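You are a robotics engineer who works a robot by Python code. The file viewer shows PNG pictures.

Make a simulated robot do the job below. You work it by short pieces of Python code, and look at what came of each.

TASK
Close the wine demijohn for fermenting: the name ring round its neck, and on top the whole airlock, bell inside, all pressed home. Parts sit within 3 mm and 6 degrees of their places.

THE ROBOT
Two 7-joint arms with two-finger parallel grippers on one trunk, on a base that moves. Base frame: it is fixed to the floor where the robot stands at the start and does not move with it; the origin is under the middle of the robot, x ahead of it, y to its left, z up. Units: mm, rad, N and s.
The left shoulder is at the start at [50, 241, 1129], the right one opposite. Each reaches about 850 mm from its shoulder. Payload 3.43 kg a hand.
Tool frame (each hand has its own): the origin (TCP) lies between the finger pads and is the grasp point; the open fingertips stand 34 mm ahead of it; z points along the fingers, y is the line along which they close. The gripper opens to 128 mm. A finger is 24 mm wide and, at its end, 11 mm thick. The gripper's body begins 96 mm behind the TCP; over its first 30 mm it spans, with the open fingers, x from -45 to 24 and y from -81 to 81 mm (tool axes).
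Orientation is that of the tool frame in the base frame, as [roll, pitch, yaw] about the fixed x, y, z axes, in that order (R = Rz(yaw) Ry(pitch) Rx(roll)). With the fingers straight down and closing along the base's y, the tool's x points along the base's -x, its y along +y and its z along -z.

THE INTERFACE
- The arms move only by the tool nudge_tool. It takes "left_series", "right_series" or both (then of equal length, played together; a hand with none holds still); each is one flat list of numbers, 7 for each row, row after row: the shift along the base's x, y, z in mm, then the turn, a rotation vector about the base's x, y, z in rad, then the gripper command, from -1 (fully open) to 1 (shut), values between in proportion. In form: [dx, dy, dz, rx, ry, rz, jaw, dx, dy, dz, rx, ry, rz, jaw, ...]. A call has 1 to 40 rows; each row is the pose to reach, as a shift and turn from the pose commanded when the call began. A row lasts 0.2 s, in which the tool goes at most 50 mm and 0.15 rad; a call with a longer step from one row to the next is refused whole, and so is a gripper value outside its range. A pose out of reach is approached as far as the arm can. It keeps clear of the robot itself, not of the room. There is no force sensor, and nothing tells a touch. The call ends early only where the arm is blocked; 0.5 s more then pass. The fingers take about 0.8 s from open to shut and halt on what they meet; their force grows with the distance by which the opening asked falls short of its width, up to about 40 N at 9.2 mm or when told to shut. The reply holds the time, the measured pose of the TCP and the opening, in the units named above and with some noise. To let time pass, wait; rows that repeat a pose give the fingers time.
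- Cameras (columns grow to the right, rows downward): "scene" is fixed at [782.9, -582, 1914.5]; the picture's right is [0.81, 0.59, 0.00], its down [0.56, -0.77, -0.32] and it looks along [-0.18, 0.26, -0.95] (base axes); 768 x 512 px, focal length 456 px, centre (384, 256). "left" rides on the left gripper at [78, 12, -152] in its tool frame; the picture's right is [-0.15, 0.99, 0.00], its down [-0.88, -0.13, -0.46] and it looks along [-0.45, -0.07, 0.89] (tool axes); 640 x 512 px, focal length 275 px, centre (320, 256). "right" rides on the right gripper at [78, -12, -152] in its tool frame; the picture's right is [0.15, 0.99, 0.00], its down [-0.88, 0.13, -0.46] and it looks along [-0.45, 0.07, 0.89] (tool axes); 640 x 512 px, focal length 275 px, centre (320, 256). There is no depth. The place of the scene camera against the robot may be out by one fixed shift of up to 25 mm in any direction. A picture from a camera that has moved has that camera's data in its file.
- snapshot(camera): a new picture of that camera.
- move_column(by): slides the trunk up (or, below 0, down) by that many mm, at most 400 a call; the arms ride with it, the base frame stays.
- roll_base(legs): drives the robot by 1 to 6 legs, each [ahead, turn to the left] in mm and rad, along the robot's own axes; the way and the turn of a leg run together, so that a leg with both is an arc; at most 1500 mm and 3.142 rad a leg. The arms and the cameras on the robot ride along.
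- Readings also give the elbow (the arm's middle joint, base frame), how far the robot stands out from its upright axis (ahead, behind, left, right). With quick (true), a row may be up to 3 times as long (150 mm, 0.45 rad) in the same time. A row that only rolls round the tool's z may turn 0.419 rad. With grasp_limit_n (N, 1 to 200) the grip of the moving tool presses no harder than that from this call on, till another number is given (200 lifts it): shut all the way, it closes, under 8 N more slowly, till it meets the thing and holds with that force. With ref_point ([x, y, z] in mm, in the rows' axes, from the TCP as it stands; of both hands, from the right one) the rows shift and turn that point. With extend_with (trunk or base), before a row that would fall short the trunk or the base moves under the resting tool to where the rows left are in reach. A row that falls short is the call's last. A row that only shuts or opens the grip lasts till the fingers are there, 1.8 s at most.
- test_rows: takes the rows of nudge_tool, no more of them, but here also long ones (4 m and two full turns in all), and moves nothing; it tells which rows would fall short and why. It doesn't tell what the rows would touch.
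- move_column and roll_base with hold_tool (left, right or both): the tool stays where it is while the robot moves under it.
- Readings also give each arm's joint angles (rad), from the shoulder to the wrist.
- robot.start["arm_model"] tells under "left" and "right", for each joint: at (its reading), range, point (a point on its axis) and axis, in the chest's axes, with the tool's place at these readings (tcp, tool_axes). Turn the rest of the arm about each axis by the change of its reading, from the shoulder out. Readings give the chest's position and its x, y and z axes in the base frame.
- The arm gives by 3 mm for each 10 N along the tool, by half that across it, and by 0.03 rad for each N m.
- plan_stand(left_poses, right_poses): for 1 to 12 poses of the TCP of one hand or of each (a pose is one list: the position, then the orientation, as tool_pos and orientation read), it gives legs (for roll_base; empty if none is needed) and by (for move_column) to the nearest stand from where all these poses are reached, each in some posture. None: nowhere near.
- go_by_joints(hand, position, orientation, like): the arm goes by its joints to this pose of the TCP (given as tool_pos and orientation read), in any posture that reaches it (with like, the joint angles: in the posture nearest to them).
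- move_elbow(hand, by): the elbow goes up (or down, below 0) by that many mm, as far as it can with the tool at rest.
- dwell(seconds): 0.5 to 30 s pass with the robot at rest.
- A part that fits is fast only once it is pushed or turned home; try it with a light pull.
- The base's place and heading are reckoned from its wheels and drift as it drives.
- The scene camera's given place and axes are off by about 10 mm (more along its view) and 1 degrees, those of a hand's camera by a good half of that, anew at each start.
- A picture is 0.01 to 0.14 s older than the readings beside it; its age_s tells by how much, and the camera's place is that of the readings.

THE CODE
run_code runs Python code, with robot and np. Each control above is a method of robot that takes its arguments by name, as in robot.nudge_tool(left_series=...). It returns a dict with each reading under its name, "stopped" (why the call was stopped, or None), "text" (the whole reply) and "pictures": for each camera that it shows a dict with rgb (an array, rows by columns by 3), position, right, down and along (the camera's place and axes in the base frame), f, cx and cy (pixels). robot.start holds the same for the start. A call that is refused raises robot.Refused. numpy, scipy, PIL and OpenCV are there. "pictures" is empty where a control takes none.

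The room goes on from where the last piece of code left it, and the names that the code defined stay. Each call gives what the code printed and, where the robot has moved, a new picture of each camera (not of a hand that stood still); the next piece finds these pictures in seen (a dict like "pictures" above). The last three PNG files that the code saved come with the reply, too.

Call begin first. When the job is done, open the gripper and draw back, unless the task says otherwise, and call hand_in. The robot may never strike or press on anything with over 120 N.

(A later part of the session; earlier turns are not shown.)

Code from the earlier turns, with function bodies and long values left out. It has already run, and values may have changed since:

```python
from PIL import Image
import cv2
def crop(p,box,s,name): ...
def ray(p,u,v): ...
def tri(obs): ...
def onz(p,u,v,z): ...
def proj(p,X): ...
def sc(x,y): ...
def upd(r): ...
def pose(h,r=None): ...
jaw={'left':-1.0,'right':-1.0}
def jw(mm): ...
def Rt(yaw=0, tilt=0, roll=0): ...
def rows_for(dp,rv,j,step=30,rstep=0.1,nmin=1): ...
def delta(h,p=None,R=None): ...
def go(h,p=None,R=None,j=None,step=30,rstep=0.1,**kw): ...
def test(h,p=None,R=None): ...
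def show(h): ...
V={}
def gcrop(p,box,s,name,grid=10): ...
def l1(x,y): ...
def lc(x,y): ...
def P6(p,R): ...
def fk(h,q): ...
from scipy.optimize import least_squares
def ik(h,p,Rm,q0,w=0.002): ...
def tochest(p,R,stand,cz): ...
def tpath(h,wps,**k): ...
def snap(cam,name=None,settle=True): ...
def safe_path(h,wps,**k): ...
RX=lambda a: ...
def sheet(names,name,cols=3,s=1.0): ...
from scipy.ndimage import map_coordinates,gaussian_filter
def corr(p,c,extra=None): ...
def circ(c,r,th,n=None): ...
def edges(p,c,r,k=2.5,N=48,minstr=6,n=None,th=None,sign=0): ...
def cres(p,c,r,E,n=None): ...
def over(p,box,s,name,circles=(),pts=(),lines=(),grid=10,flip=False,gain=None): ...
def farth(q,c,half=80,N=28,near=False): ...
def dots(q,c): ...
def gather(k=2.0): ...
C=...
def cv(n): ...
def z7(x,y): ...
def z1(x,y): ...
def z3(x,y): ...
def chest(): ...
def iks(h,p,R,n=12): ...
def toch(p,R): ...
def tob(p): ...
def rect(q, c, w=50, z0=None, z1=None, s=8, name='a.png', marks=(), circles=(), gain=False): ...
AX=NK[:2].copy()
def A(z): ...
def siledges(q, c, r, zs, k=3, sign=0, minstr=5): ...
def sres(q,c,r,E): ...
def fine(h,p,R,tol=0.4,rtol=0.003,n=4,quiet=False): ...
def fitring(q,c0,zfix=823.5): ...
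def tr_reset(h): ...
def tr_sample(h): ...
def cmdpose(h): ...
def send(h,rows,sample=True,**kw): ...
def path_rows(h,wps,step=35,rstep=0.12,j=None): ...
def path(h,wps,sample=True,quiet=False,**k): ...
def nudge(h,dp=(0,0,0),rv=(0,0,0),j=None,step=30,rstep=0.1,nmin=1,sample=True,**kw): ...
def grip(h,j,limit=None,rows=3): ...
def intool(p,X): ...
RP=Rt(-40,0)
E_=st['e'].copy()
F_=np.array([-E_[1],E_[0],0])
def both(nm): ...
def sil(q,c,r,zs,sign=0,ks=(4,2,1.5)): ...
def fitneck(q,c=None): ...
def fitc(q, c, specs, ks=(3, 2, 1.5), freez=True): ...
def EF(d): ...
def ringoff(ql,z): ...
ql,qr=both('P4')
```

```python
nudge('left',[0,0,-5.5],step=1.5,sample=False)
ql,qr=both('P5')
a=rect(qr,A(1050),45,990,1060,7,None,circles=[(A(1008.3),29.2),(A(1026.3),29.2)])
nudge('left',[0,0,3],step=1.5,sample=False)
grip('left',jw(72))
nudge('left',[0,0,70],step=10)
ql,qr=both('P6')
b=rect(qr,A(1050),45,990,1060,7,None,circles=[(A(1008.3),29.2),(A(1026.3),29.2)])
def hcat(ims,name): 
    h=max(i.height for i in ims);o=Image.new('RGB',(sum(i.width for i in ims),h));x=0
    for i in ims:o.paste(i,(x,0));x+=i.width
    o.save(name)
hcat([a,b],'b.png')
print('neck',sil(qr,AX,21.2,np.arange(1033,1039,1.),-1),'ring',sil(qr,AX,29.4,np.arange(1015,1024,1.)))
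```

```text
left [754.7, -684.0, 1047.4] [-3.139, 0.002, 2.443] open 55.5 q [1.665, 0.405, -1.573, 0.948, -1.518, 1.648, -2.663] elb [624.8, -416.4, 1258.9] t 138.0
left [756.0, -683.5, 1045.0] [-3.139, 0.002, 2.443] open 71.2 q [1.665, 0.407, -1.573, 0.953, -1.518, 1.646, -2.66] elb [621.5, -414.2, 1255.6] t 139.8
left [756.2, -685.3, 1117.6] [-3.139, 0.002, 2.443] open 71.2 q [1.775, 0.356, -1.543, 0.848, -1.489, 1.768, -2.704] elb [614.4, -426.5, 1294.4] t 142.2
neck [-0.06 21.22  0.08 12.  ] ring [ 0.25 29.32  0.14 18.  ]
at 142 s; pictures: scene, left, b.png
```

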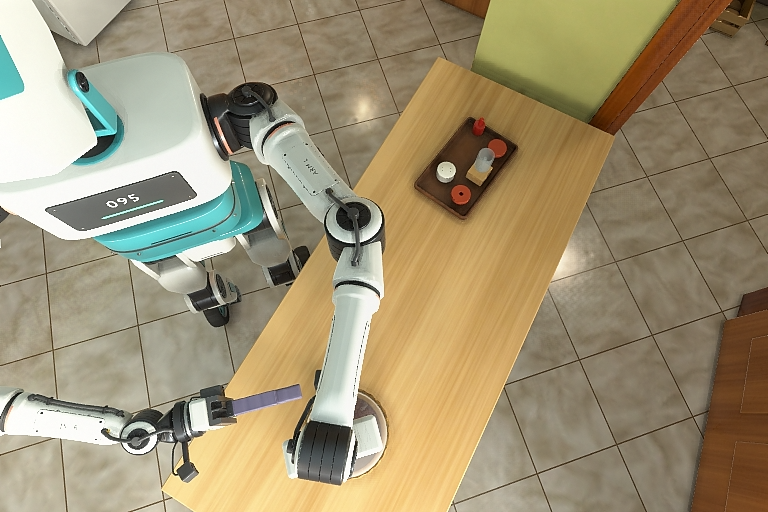

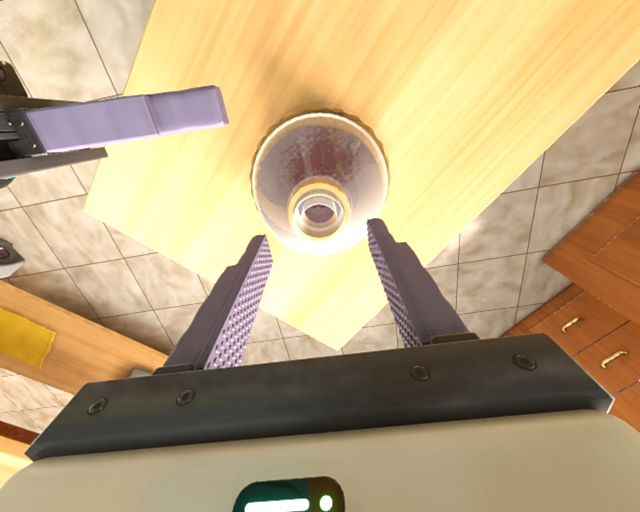

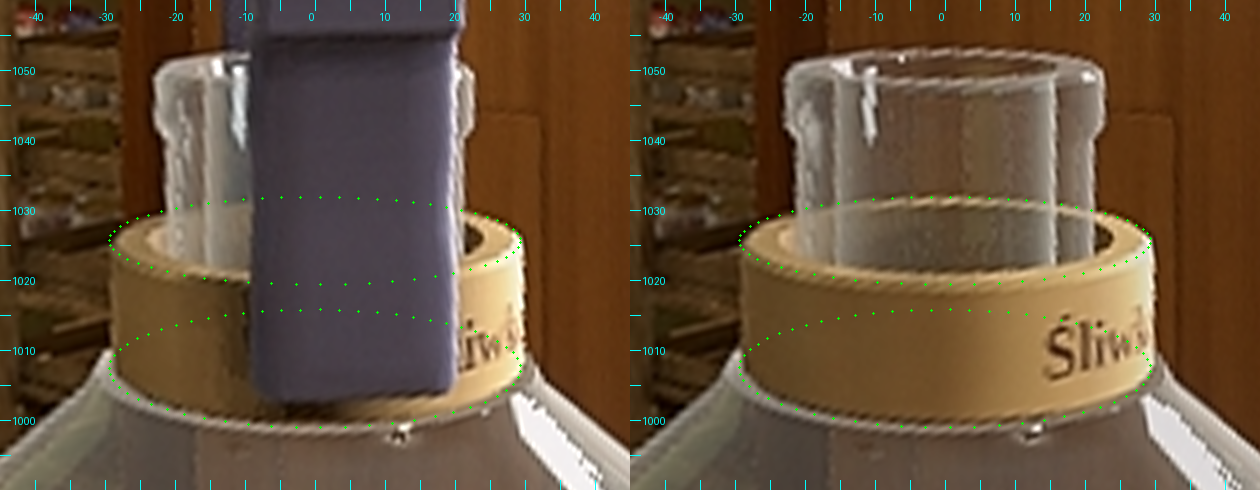

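```python
q=cv('T7');cb=C['bung']
E=edges(q,[cb[0],cb[1],828],25.8,3,th=farth(q,cb,50,16,near=True));s=least_squares(lambda y:cres(q,[cb[0],cb[1],y[0]],25.8,E),[828.],loss='soft_l1');print('flange bottom',s.x)
RG=Rt(50,0);BUNG=cb[:2].copy()
jaw['left']=jw(68)
TO_TRAY=[([775,-560,1160],Rt(-25,0)),([800,-330,1120],Rt(10,0)),([740,-120,1040],Rt(40,0))]
safe_path('left',[([*AX,1150],RP)]+TO_TRAY+[([*BUNG,990],RG)])
path('left',[([*BUNG,895],RG)],step=12)
snap('left','B0');q=cv('B0')
c,sd=fitc(q,[*BUNG,839.2],[(0,25.8,'far',85,-1),(-11,25.8,'near',60,-1)],freez=False);print(c,sd)
over(q,(240,140,400,290),6,'a.png',[(c,25.8),(c,5.3),(c-[0,0,11],25.8)])
```

```text
flange bottom [828.02]
left [661.0, -40.4, 990.6] [-3.138, 0.003, -2.269] open 67.6 q [1.812, 2.164, -1.642, 1.669, -1.693, 1.705, -2.138] elb [360.1, -21.0, 1188.0] t 147.3
left [661.2, -40.5, 894.6] [-3.138, 0.001, -2.269] open 67.6 q [1.859, 2.168, -1.951, 1.621, -1.738, 1.435, -2.143] elb [359.6, -22.8, 1173.3] t 149.3
[661.77 -40.89 839.2 ] 0.11974475294580991
at 150 s; pictures: scene, left, a.png
```

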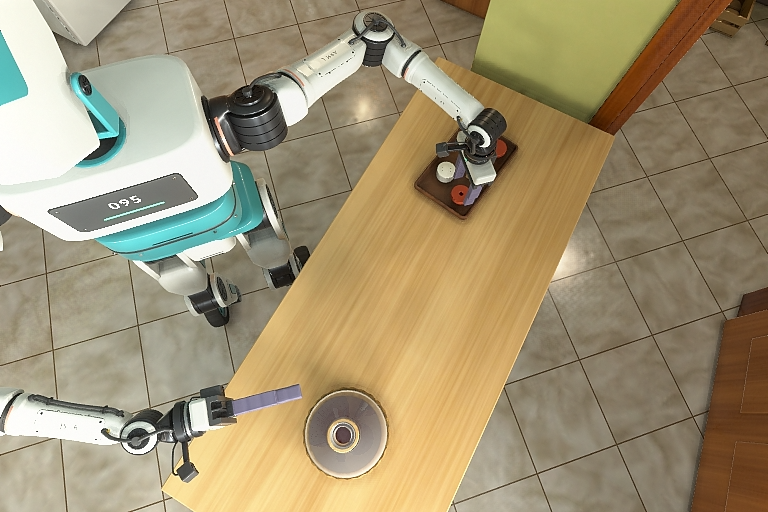

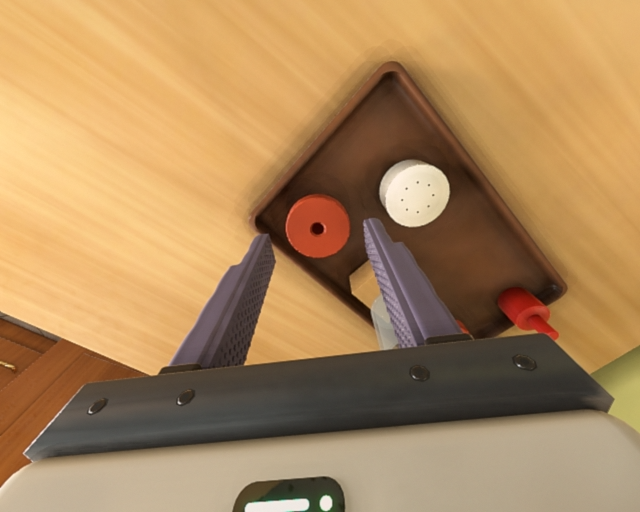

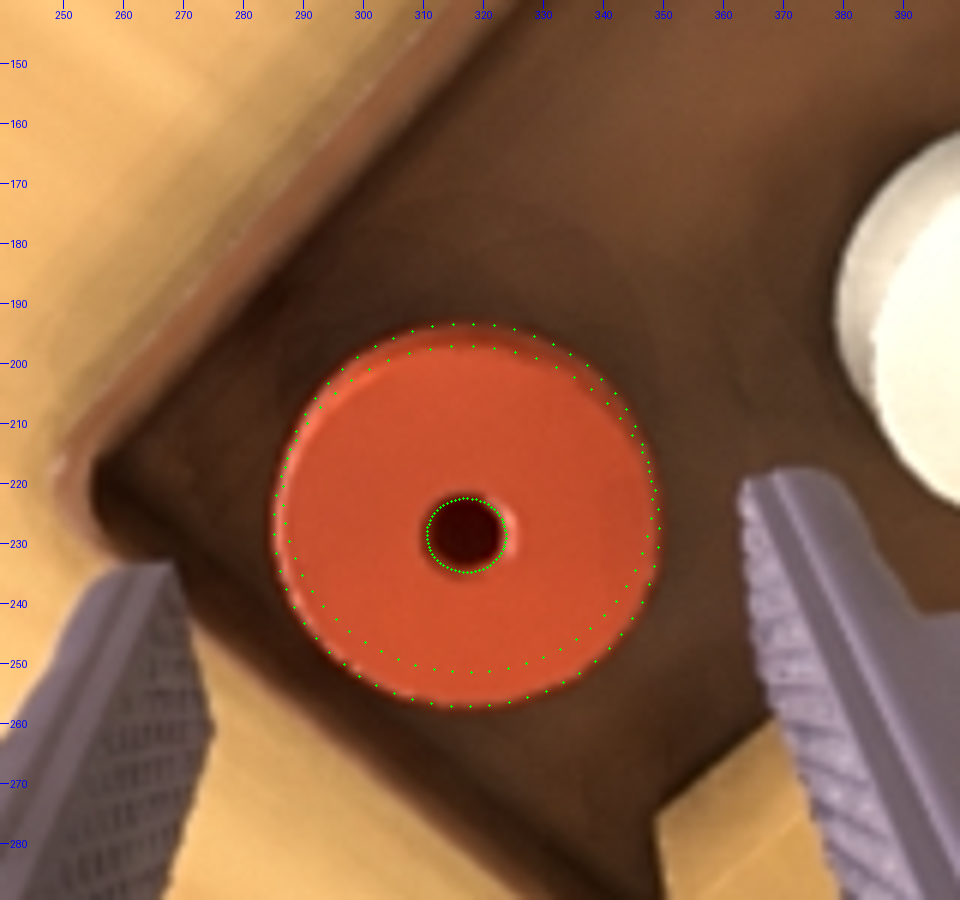

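```python
BUNG=np.array([661.4,-40.5])
path('left',[([*BUNG,878],RG)],step=6)
snap('left','B1');c,sd=fitc(cv('B1'),[*BUNG,839.2],[(0,25.8,'far',85,-1),(-11,25.8,'near',60,-1)],freez=False);print(c,sd)
assert np.linalg.norm(c[:2]-BUNG)<3 and sd<.6
path('left',[([*BUNG,859],RG)],step=5)
grip('left',1.0,limit=35)
snap('left','B2');q=cv('B2');c,sd=fitc(q,[*BUNG,839.2],[(0,25.8,'far',70,-1),(-11,25.8,'near',60,-1)]);print(c,sd)
over(q,(250,170,390,310),7,'a.png',[(c,25.8),(c,5.3),(c-[0,0,11],25.8)])
```

```text
left [660.7, -41.1, 878.7] [-3.138, 0.001, -2.269] open 67.6 q [1.862, 2.155, -2.009, 1.599, -1.738, 1.381, -2.143] elb [364.8, -23.0, 1170.7] t 150.8
[661.82 -41.97 839.2 ] 0.2403531647856685
left [661.1, -40.8, 858.3] [-3.138, 0.003, -2.269] open 67.6 q [1.892, 2.152, -2.079, 1.576, -1.751, 1.333, -2.147] elb [366.6, -25.5, 1166.6] t 152.6
left [661.2, -40.9, 858.2] [-3.138, -0.002, -2.269] open 50.7 q [1.892, 2.147, -2.079, 1.567, -1.742, 1.337, -2.152] elb [370.0, -25.6, 1171.0] t 154.1
[661.62 -41.   839.46] 0.29434751904047063
at 155 s; pictures: scene, left, a.png
```

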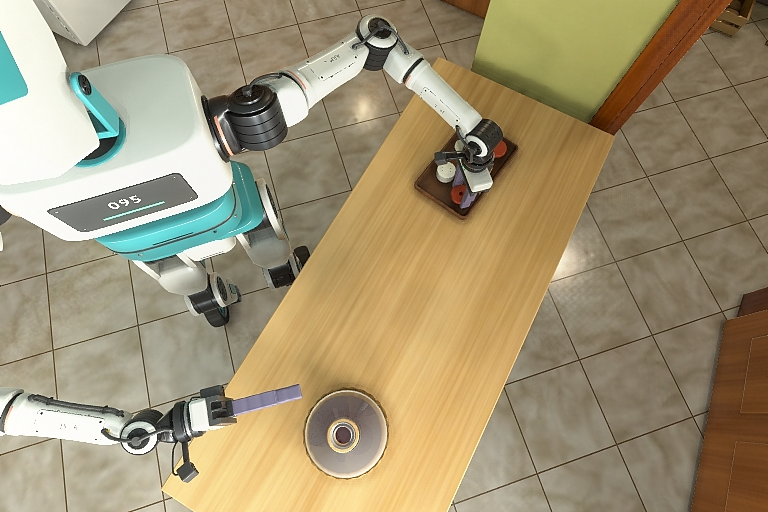

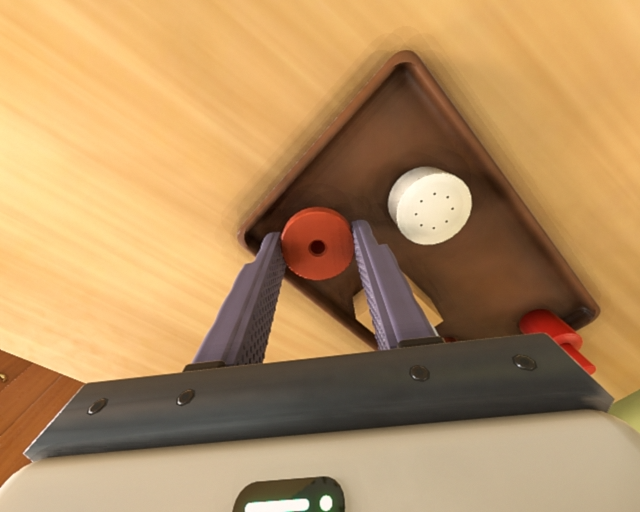

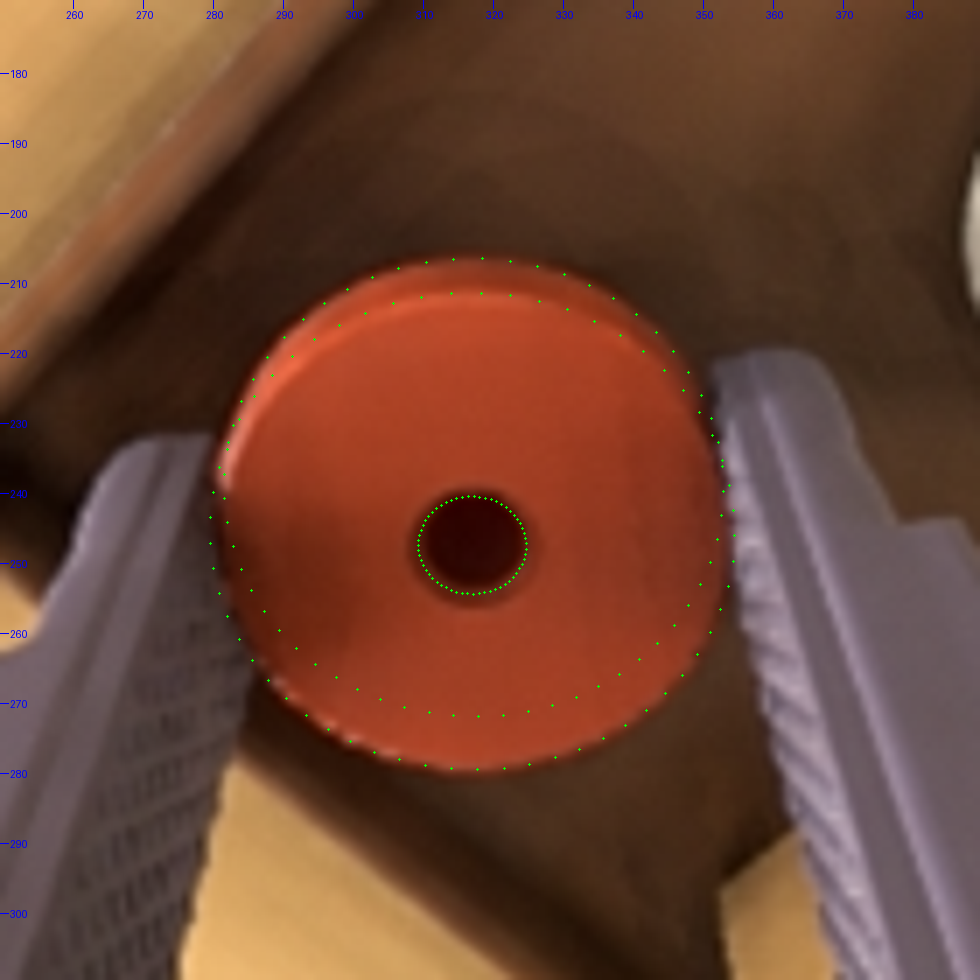

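```python
AXT=np.array([755.7,-683.2])
TO_JAR=[([740,-120,1060],Rt(40,0)),([800,-330,1130],Rt(10,0)),([775,-560,1170],Rt(-25,0))]
path('left',[([*BUNG,990],RG)],step=15)
safe_path('left',TO_JAR+[([*AXT,1165],RP)])
path('left',[([*AXT,1115],RP)],step=10)
ql,qr=both('Q0')
rect(qr,A(1050),45,1020,1110,10,'b.png')
print('neck',sil(qr,AX,21.2,np.arange(1033,1039,1.),-1),'flange',sil(qr,AX,25.8,np.arange(1087,1093,1.)))
```

```text
left [662.4, -41.6, 988.5] [-3.138, -0.005, -2.27] open 50.7 q [1.803, 2.155, -1.644, 1.658, -1.682, 1.702, -2.136] elb [362.6, -18.9, 1189.7] t 156.9
left [753.7, -683.6, 1165.5] [3.14, -0.003, 2.441] open 50.7 q [1.883, 0.288, -1.578, 0.712, -1.435, 1.854, -2.77] elb [598.5, -442.3, 1317.0] t 161.8
left [755.6, -680.6, 1114.8] [3.141, 0.0, 2.442] open 50.7 q [1.803, 0.358, -1.585, 0.846, -1.45, 1.768, -2.71] elb [612.6, -423.0, 1291.5] t 163.4
left [755.7, -680.5, 1114.4] [3.141, 0.0, 2.442] open 50.7 q [1.803, 0.358, -1.585, 0.848, -1.45, 1.766, -2.71] elb [612.6, -423.0, 1291.5] t 163.9
neck [-0.05 21.24  0.11 12.  ] flange [-1.39 26.06  0.09 12.  ]
at 164 s; pictures: scene, left, b.png
```

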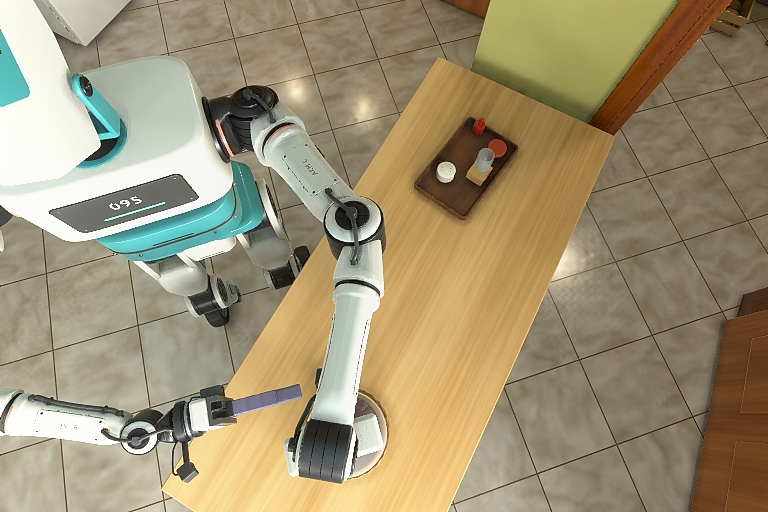

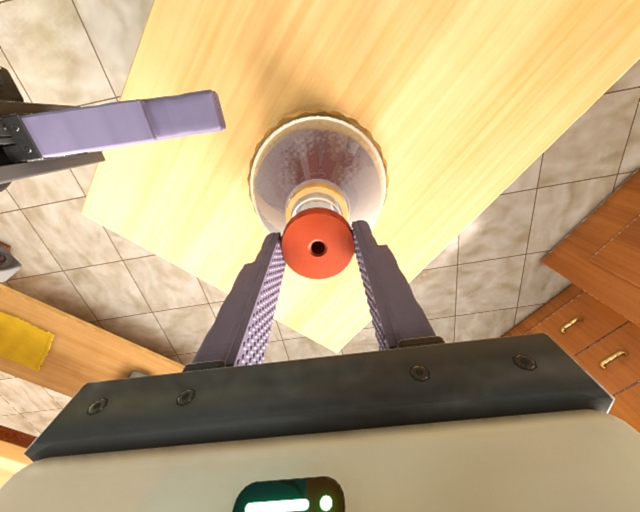

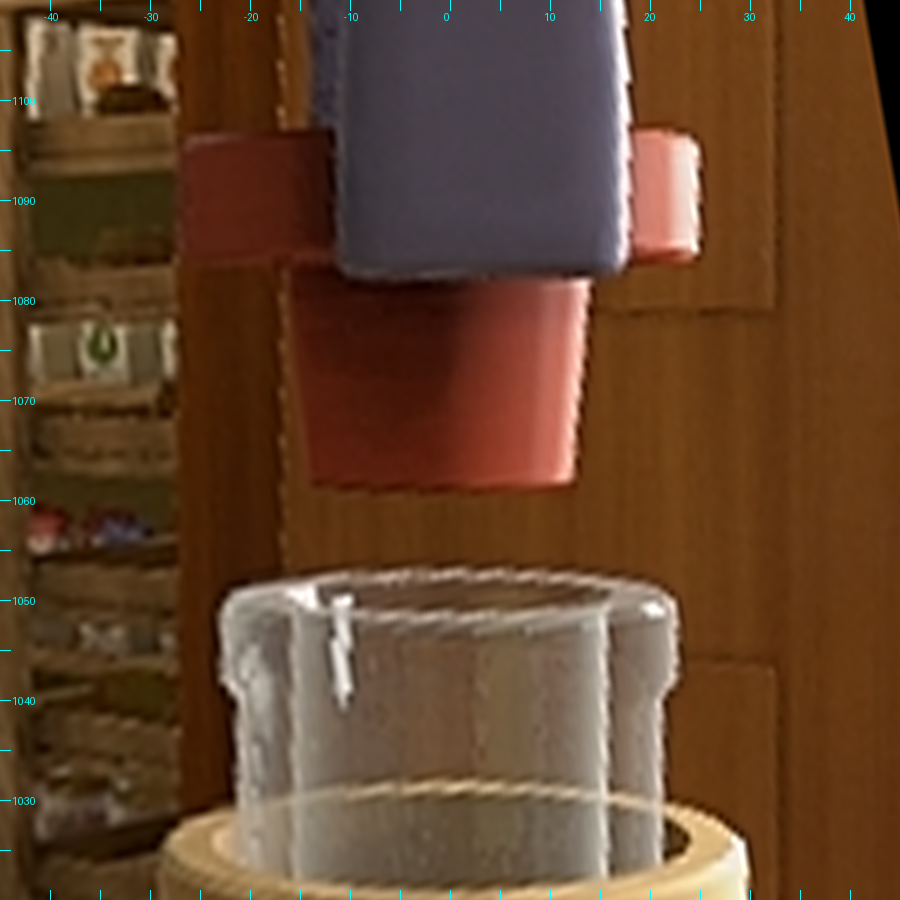

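```python
q=cv('P6')
over(q,(240,100,400,270),6,'a.png',[(A(1008),30.9),(A(1026.3),29.2),(A(920),78),(A(960),68)],gain=1)
over(ql,(240,100,400,290),6,'b.png',gain=1)
```

```text
at 164 s; pictures: a.png, b.png
```

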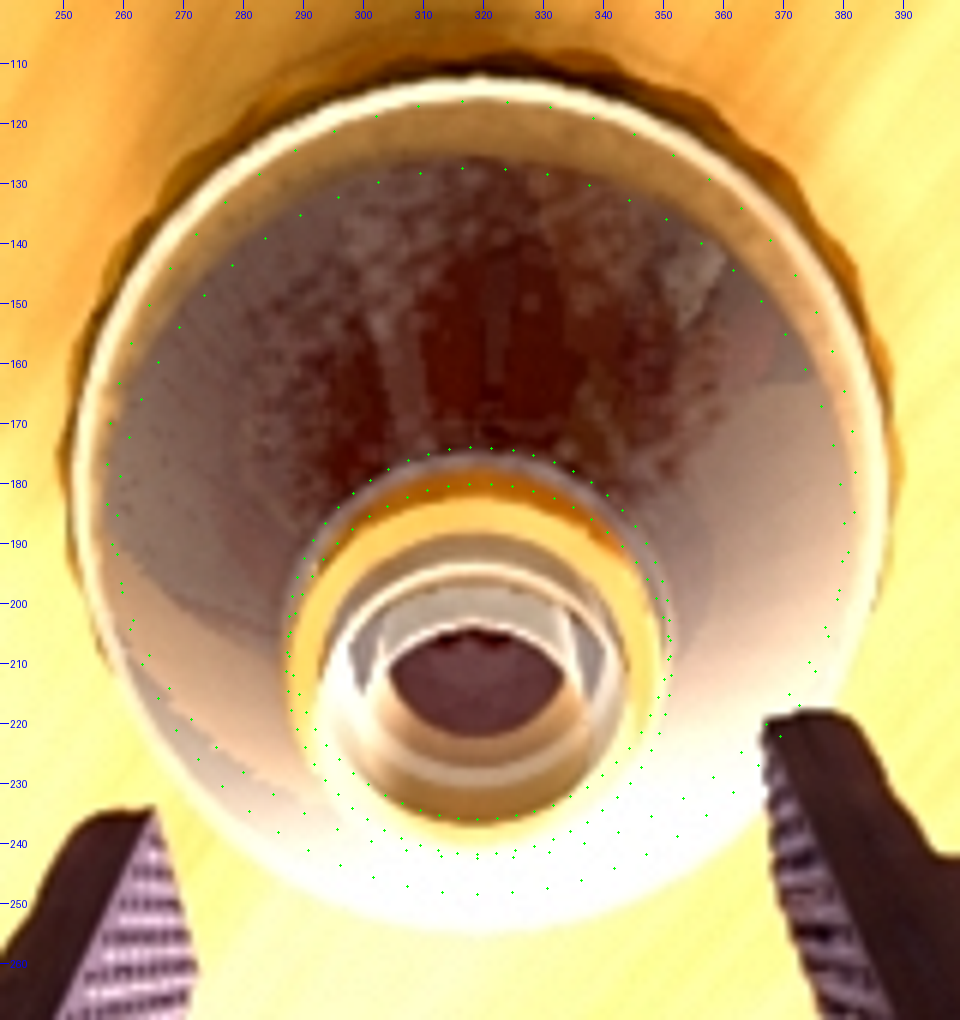

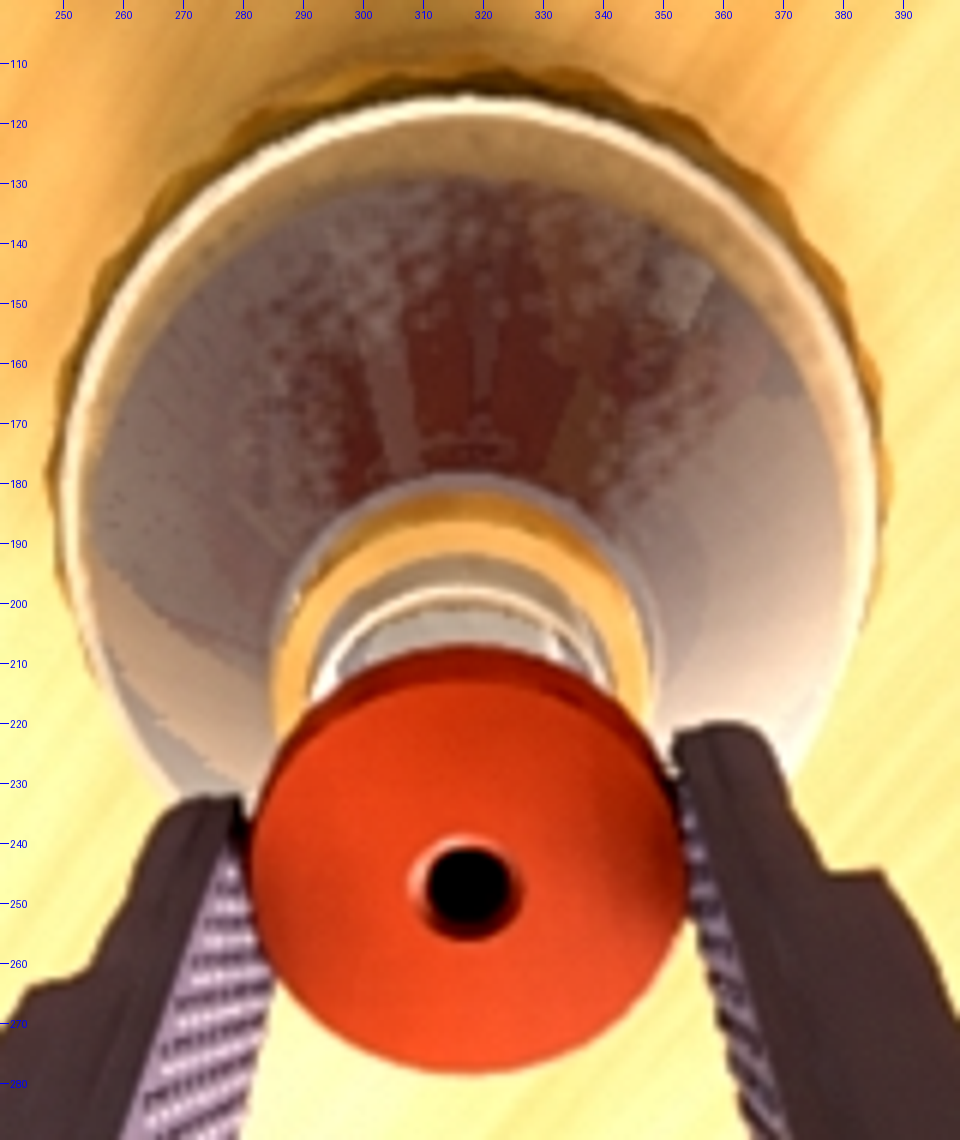

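```python
names=['N0','N1','P1','P2','P6']
nk={n:fitneck(cv(n)) for n in names}
y=np.array([0,0,935.,81.5])
for k in (4,3,2,1.5):
    G={n:edges(cv(n),[*(nk[n]+y[:2]),y[2]],y[3],k,th=farth(cv(n),AX,95,50,near=True),sign=-1) for n in names}
    s=least_squares(lambda y:np.concatenate([cres(cv(n),[*(nk[n]+y[:2]),y[2]],y[3],G[n]) for n in names]+[y[:2]*[.3,.3]]),y,loss='soft_l1',f_scale=.3);y=s.x;print(y,s.fun.std())
REF=y.copy()
def fitref(q):
    c=AX.copy()
    for k in (3,2,1.5):
        E=edges(q,[*(c+REF[:2]),REF[2]],REF[3],k,th=farth(q,AX,95,50,near=True),sign=-1)
        s=least_squares(lambda y:cres(q,[*(y[:2]+REF[:2]),REF[2]+y[2]],REF[3],E),np.r_[c,0],loss='soft_l1',f_scale=.3) if False else least_squares(lambda y:cres(q,[*(y+REF[:2]),REF[2]],REF[3],E),c,loss='soft_l1',f_scale=.3)
        c=s.x
    return c
for n in names: print(n,EF(fitref(cv(n))-nk[n]))
def bungoff(q,z):
    n=fitref(q);c,sd=fitc(q,[*AX,z],[(0,25.8,'far',70,1),(-11,25.8,'near',60,1)],freez=False)
    return EF(c[:2]-n),EF(n-AX),sd
print(bungoff(ql,1096))
```

```text
[  0.57  -0.33 927.35  83.27] 0.25007854099522353
[  0.6   -0.35 927.33  83.3 ] 0.25443486833313905
[  0.6   -0.34 927.39  83.29] 0.253662188577778
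[  0.59  -0.33 927.45  83.27] 0.2518100463960919
N0 [-0.37  0.02]
N1 [ 0.19 -0.02]
P1 [-0.01 -0.17]
P2 [-0.09  0.11]
P6 [0.02 0.01]
(array([-1.22,  0.81]), array([-1.28,  0.45]), np.float64(0.5909606682704106))
at 164 s; pictures: none, as the robot has not moved
```

```python
nudge('left',1.1*E_-0.8*F_+[0,0,-8],step=3)
ql,qr=both('Q1')
print('flange',sil(qr,AX,25.8,np.arange(1079,1085,1.)),bungoff(ql,1088))
a=rect(qr,A(1050),45,1020,1110,6,None)
nudge('left',[0,0,-12],step=2)
ql,qr=both('Q2')
print('flange',sil(qr,AX,25.8,np.arange(1067,1073,1.)),bungoff(ql,1076))
b=rect(qr,A(1050),45,1020,1110,6,None);hcat([a,b],'b.png')
```

```text
left [756.2, -683.4, 1107.3] [3.141, 0.0, 2.442] open 50.7 q [1.789, 0.356, -1.588, 0.85, -1.456, 1.752, -2.707] elb [613.9, -424.5, 1287.6] t 165.3
flange [-0.37 26.87  0.24 12.  ] (array([0.58, 0.17]), array([ 0.97, -0.87]), np.float64(0.616303488116305))
left [755.8, -684.0, 1095.9] [3.141, 0.0, 2.442] open 50.7 q [1.772, 0.367, -1.59, 0.871, -1.461, 1.733, -2.698] elb [617.1, -425.3, 1282.4] t 167.2
flange [-0.31 26.97  0.23 11.  ] (array([ 0.24, -0.27]), array([-0.59, -0.75]), np.float64(0.4773330350986367))
at 167 s; pictures: scene, left, b.png
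```

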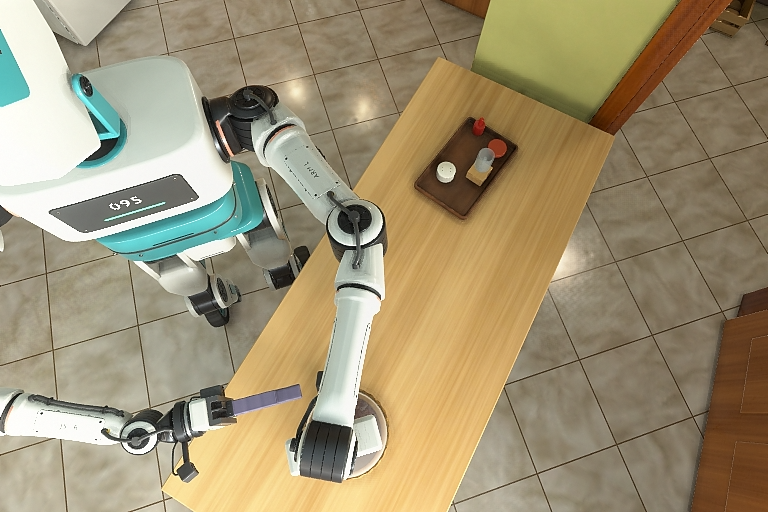

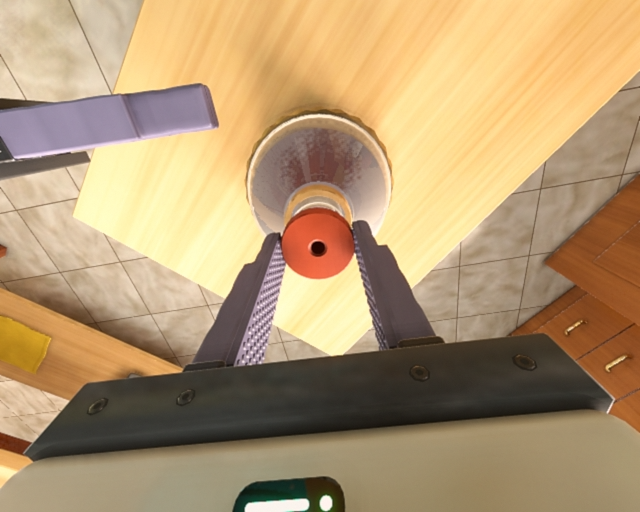

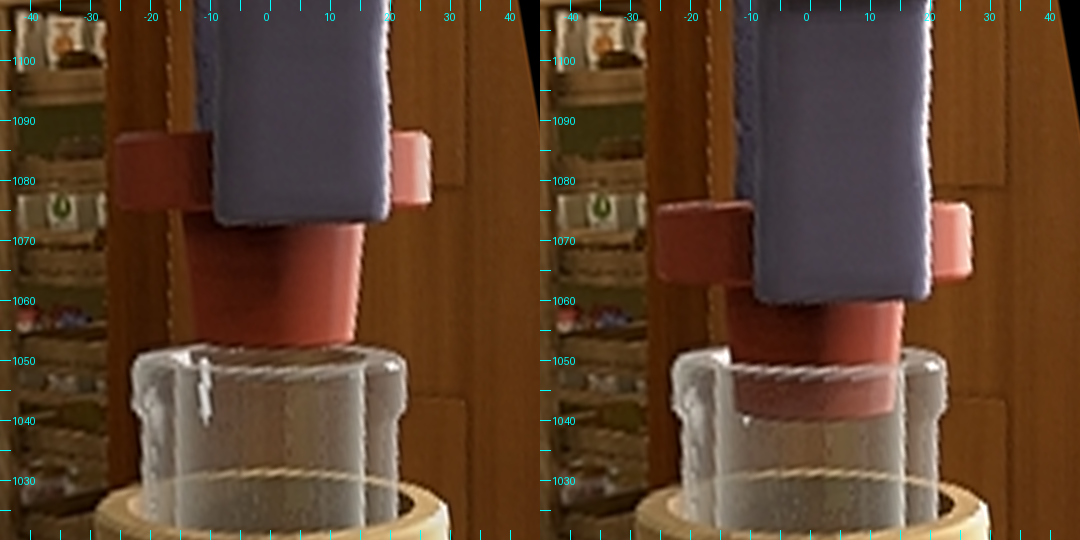

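```python
def zedge(q,e0,e1,z0,z1,sign=0,ch=None):
    im=np.array(rect(q,A(1050),60,z0,z1,8,None)).astype(float)
    c=np.array(AX);d=c-q['position'][:2];d/=np.linalg.norm(d);e=np.array([d[1],-d[0],0])
    a=np.arange(e0,e1,.25);z=np.arange(z1,z0,-.1);X=np.r_[c,0]+a[None,:,None]*e+z[:,None,None]*np.array([0,0,1.])
    uv=proj(q,X).astype(np.float32);im=cv2.remap(q['rgb'],uv[...,0],uv[...,1],cv2.INTER_LINEAR).astype(float).mean(1)
    g=gaussian_filter(im,(4,0),order=(1,0),mode='nearest');m=np.linalg.norm(g,axis=1) if ch is None else np.abs(g@np.array(ch))
    if sign: m=m*(np.sign(g.sum(1))==sign)
    return round(float(z[np.argmax(m)]),1)
print(zedge(qr,21.5,25,1068,1085,1))
ims=[]
for i,(dz,de) in enumerate([(-7,-0.4),(-4,0),(-3,0),(-3,0)]):
    nudge('left',de*E_+[0,0,dz],step=1.5,sample=False)
    ql,qr=both('Q3%d'%i)
    print(i,'cmd z',cmdpose('left')[0][2],'flange top',zedge(qr,21.5,25,1058,1080,1),'neck',sil(qr,AX,21.2,np.arange(1033,1039,1.),-1)[0])
    ims.append(rect(qr,A(1050),35,1020,1085,6,None))
hcat(ims,'b.png')
```

```text
1076.2
left [755.4, -684.5, 1088.6] [3.141, 0.0, 2.442] open 50.7 q [1.761, 0.372, -1.592, 0.885, -1.463, 1.723, -2.693] elb [614.8, -422.8, 1278.3] t 169.2
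0 cmd z 1088.1895192614563 flange top 1070.1 neck -0.06322708496861382
left [755.7, -683.3, 1084.1] [3.141, 0.0, 2.442] open 50.7 q [1.754, 0.377, -1.593, 0.894, -1.466, 1.714, -2.688] elb [616.8, -421.3, 1277.8] t 170.5
1 cmd z 1084.1895192614563 flange top 1065.5 neck -0.08724922955600983
left [755.7, -684.1, 1081.3] [3.141, 0.0, 2.442] open 50.7 q [1.749, 0.379, -1.593, 0.897, -1.466, 1.71, -2.686] elb [616.6, -422.3, 1274.2] t 171.6
2 cmd z 1081.1895192614563 flange top 1062.4 neck -0.11105028787548611
left [755.8, -683.6, 1081.3] [-3.14, 0.002, 2.442] open 50.7 q [1.749, 0.38, -1.592, 0.899, -1.466, 1.709, -2.688] elb [617.7, -423.1, 1273.1] t 172.8
3 cmd z 1078.1895192614563 flange top 1062.8 neck -0.08199523744561873
at 173 s; pictures: scene, left, b.png
```

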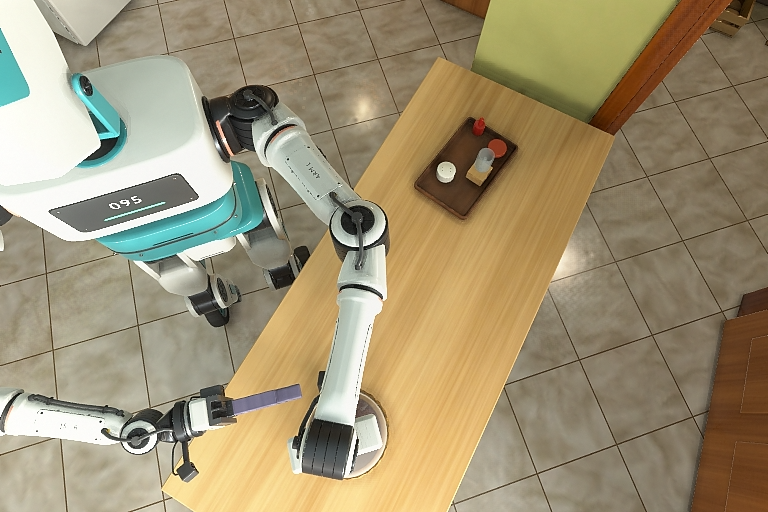

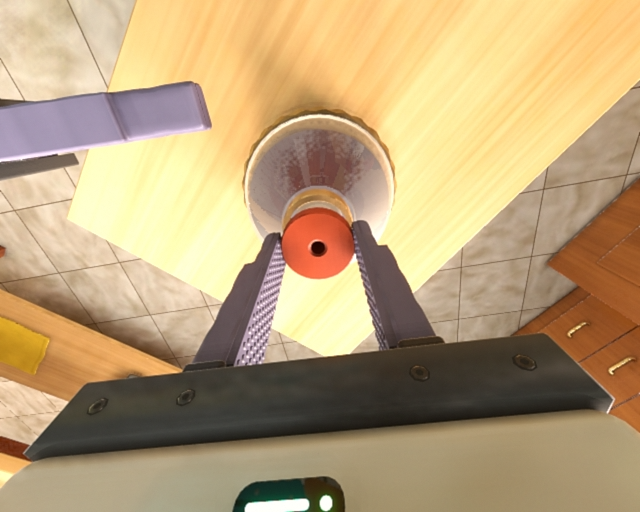

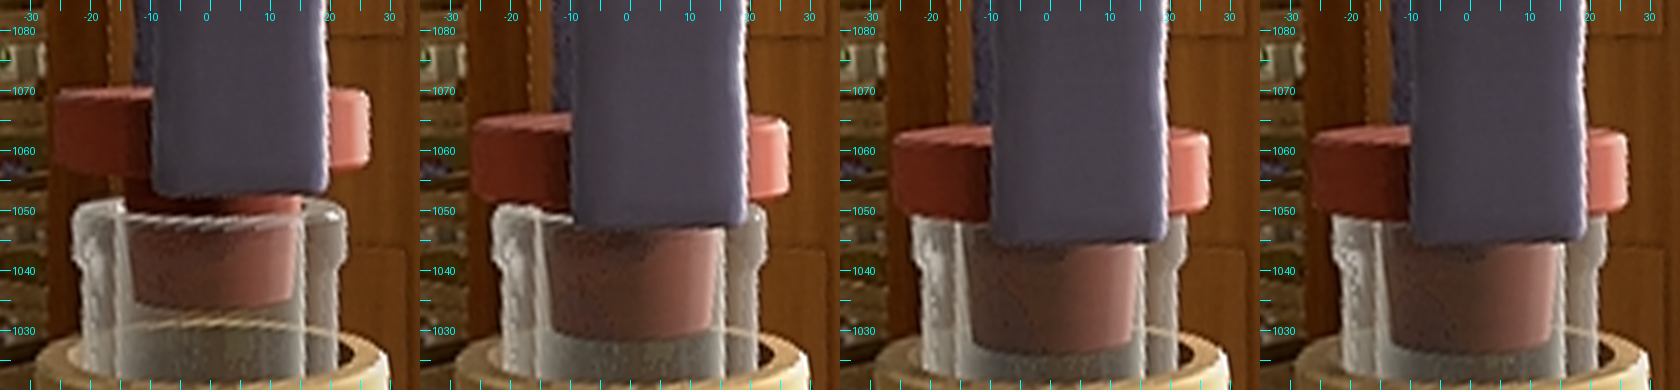

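```python
ims=[]
for i,dz in enumerate([-3,-3,9,2]):
    nudge('left',[0,0,dz],step=1.5,sample=False)
    ql,qr=both('Q4%d'%i)
    print(i,'cmd z',cmdpose('left')[0][2],'flange top',zedge(qr,21.5,25,1058,1080,1),'tip',zedge(qr,-5,8,1038,1054),'neck',sil(qr,AX,21.2,np.arange(1033,1039,1.),-1)[0])
    ims.append(rect(qr,A(1050),35,1020,1085,6,None))
hcat(ims,'b.png')
```

```text
left [755.9, -683.6, 1081.3] [-3.14, 0.002, 2.442] open 50.7 q [1.747, 0.379, -1.593, 0.894, -1.468, 1.707, -2.691] elb [616.4, -422.7, 1274.9] t 173.9
0 cmd z 1075.1895192614563 flange top 1062.6 tip 1044.3 neck 0.7693351121880206
left [755.2, -684.2, 1082.0] [-3.14, 0.002, 2.444] open 50.7 q [1.747, 0.379, -1.592, 0.892, -1.468, 1.707, -2.691] elb [616.4, -422.7, 1274.9] t 175.0
1 cmd z 1072.1895192614563 flange top 1062.6 tip 1044.2 neck 0.7857402471065694
left [755.2, -684.2, 1082.0] [-3.14, 0.002, 2.439] open 50.7 q [1.749, 0.382, -1.592, 0.904, -1.468, 1.707, -2.686] elb [615.9, -419.3, 1274.5] t 176.9
2 cmd z 1081.1895192614563 flange top 1063.0 tip 1044.6 neck 1.2791949163219454
left [755.3, -684.2, 1082.0] [-3.14, 0.0, 2.439] open 50.7 q [1.749, 0.382, -1.592, 0.904, -1.466, 1.709, -2.686] elb [615.9, -419.3, 1274.5] t 177.9
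3 cmd z 1083.1895192614563 flange top 1063.1 tip 1044.5 neck 1.2640292929315031
at 178 s; pictures: scene, b.png
```

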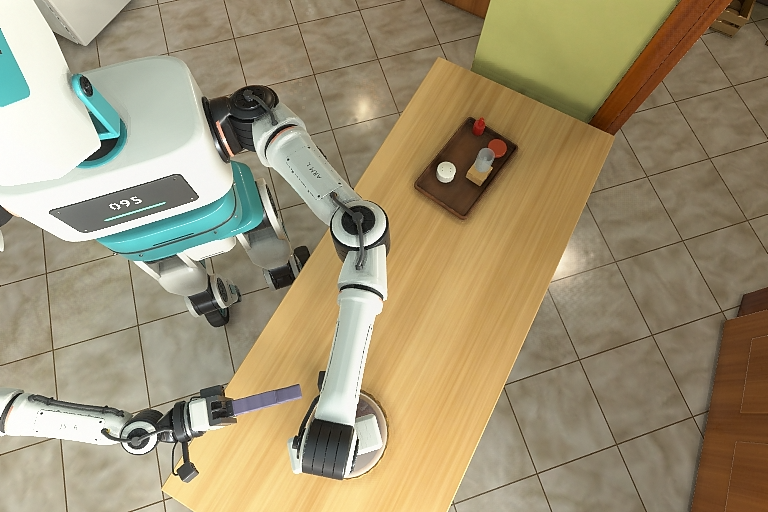

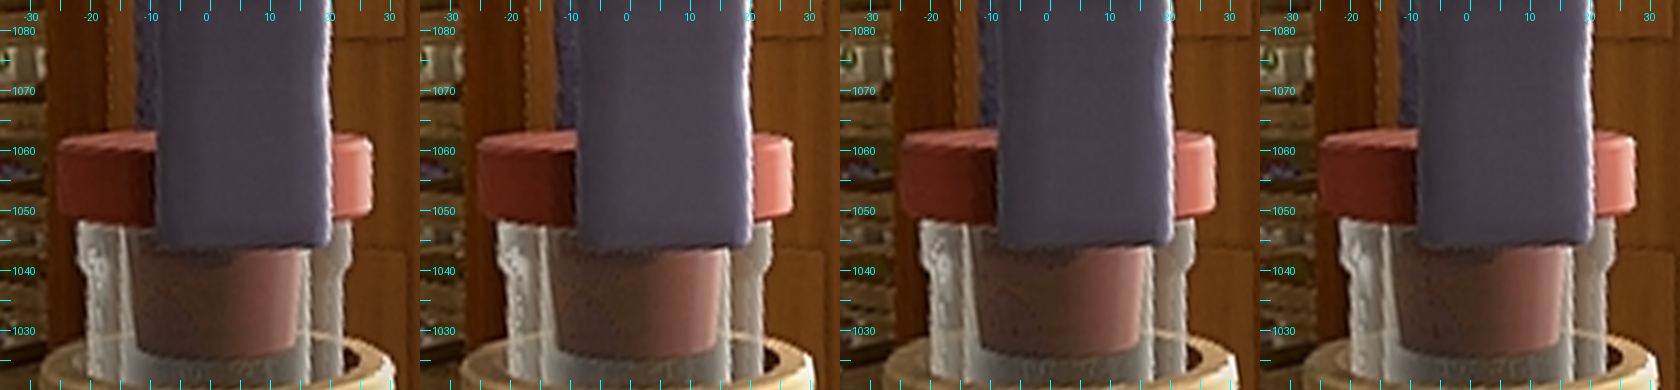

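```python
ims=[]
for i,dz in enumerate([2,-8,4.3]):
    nudge('left',[0,0,dz],step=1.5,sample=False)
    ql,qr=both('Q5%d'%i)
    print(i,'cmd z',cmdpose('left')[0][2],'flange top',zedge(qr,21.5,25,1058,1080,1),'tip',zedge(qr,-5,8,1038,1054),'neck',sil(qr,AX,21.2,np.arange(1033,1039,1.),-1)[0],qr['position'])
    ims.append(rect(qr,A(1050),45,1000,1085,6,None))
hcat(ims,'b.png')
print(cv('RQ33')['position'])
```

```text
left [755.3, -684.3, 1082.0] [-3.14, 0.0, 2.439] open 50.7 q [1.751, 0.382, -1.592, 0.906, -1.466, 1.709, -2.684] elb [615.9, -419.3, 1274.5] t 178.9
0 cmd z 1085.1895192614563 flange top 1062.0 tip 1044.2 neck -0.19420462118690307 [ 578.68 -854.88 1077.53]
left [755.3, -684.2, 1082.0] [-3.139, 0.0, 2.439] open 50.7 q [1.756, 0.382, -1.618, 0.901, -1.447, 1.695, -2.69] elb [619.3, -419.7, 1275.7] t 180.8
1 cmd z 1077.1895192614563 flange top 1063.7 tip 1045.2 neck 1.2027011140031354 [ 578.87 -855.08 1078.82]
left [755.3, -684.3, 1082.0] [-3.139, 0.0, 2.439] open 50.7 q [1.756, 0.382, -1.616, 0.904, -1.447, 1.695, -2.688] elb [620.7, -421.0, 1281.5] t 182.1
2 cmd z 1081.4895192614563 flange top 1063.7 tip 1045.3 neck 1.2636967883603372 [ 579.17 -855.48 1078.92]
[ 577.98 -854.89 1078.62]
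at 182 s; pictures: scene, b.png
```

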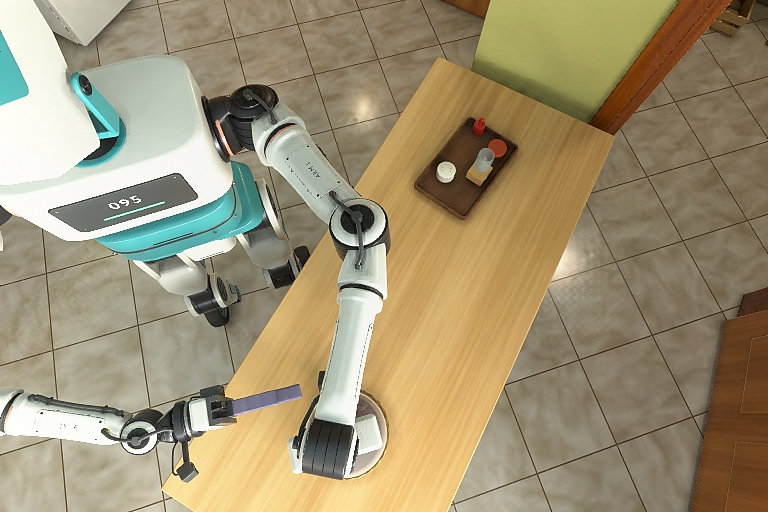

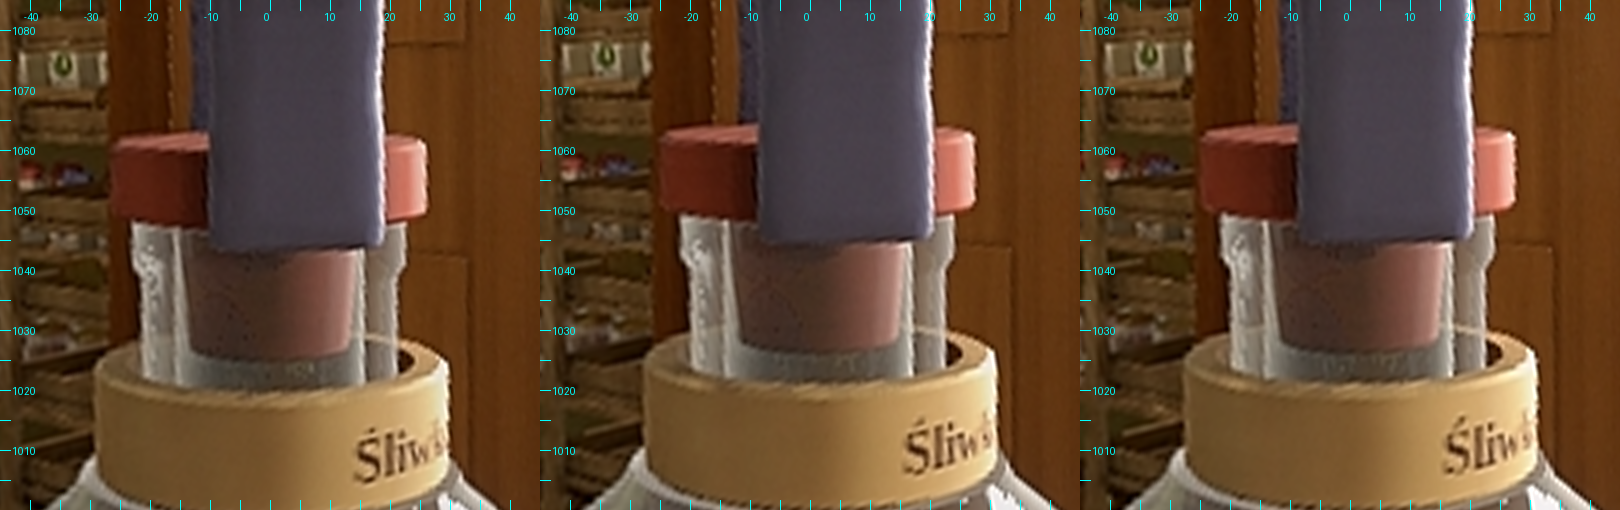

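```python
def rfix(p):
    q=dict(cv('RG'));q['rgb']=p['rgb'];return q
def both(nm):
    snap('left',nm);snap('right','R'+nm,False);show('left');return cv(nm),rfix(V['R'+nm])
grip('left',jw(70))
nudge('left',[0,0,50],step=10)
ql,qr=both('Q6')
print('neck',sil(qr,AX,21.2,np.arange(1033,1039,1.),-1),zedge(qr,21.5,25,1058,1080,1),bungoff(ql,1062))
rect(qr,A(1050),45,995,1085,9,'b.png')
BODY=np.array([665.1,53.0])
RG=Rt(50,0)
safe_path('left',[([*AXT,1160],RP)]+TO_TRAY+[([*BODY,1010],RG)])
path('left',[([*BODY,965],RG)],step=12)
snap('left','A0');q=cv('A0')
over(q,(240,150,400,300),6,'a.png',[([*BODY,909.7],21),([*BODY,836],5)],gain=1)
```

```text
left [755.4, -684.2, 1081.0] [-3.138, 0.0, 2.445] open 70.1 q [1.754, 0.384, -1.616, 0.906, -1.447, 1.693, -2.681] elb [620.7, -421.0, 1281.5] t 183.3
left [755.2, -683.3, 1131.9] [-3.138, 0.0, 2.445] open 70.1 q [1.833, 0.337, -1.595, 0.805, -1.431, 1.785, -2.724] elb [609.3, -430.8, 1300.1] t 185.2
neck [-0.04 21.23  0.09 12.  ] 1063.3 (array([-0.28,  0.15]), array([ 1.56, -1.36]), np.float64(0.3146573085843192))
left [661.9, 53.6, 1009.2] [-3.137, -0.008, -2.269] open 70.1 q [1.768, 2.117, -1.538, 1.307, -1.716, 1.74, -2.459] elb [374.5, -20.9, 1195.6] t 190.7
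left [665.0, 53.2, 963.9] [-3.14, -0.007, -2.265] open 70.1 q [1.796, 2.119, -1.681, 1.297, -1.702, 1.623, -2.454] elb [373.5, -19.9, 1191.0] t 191.8
at 192 s; pictures: scene, left, b.png, a.png
```

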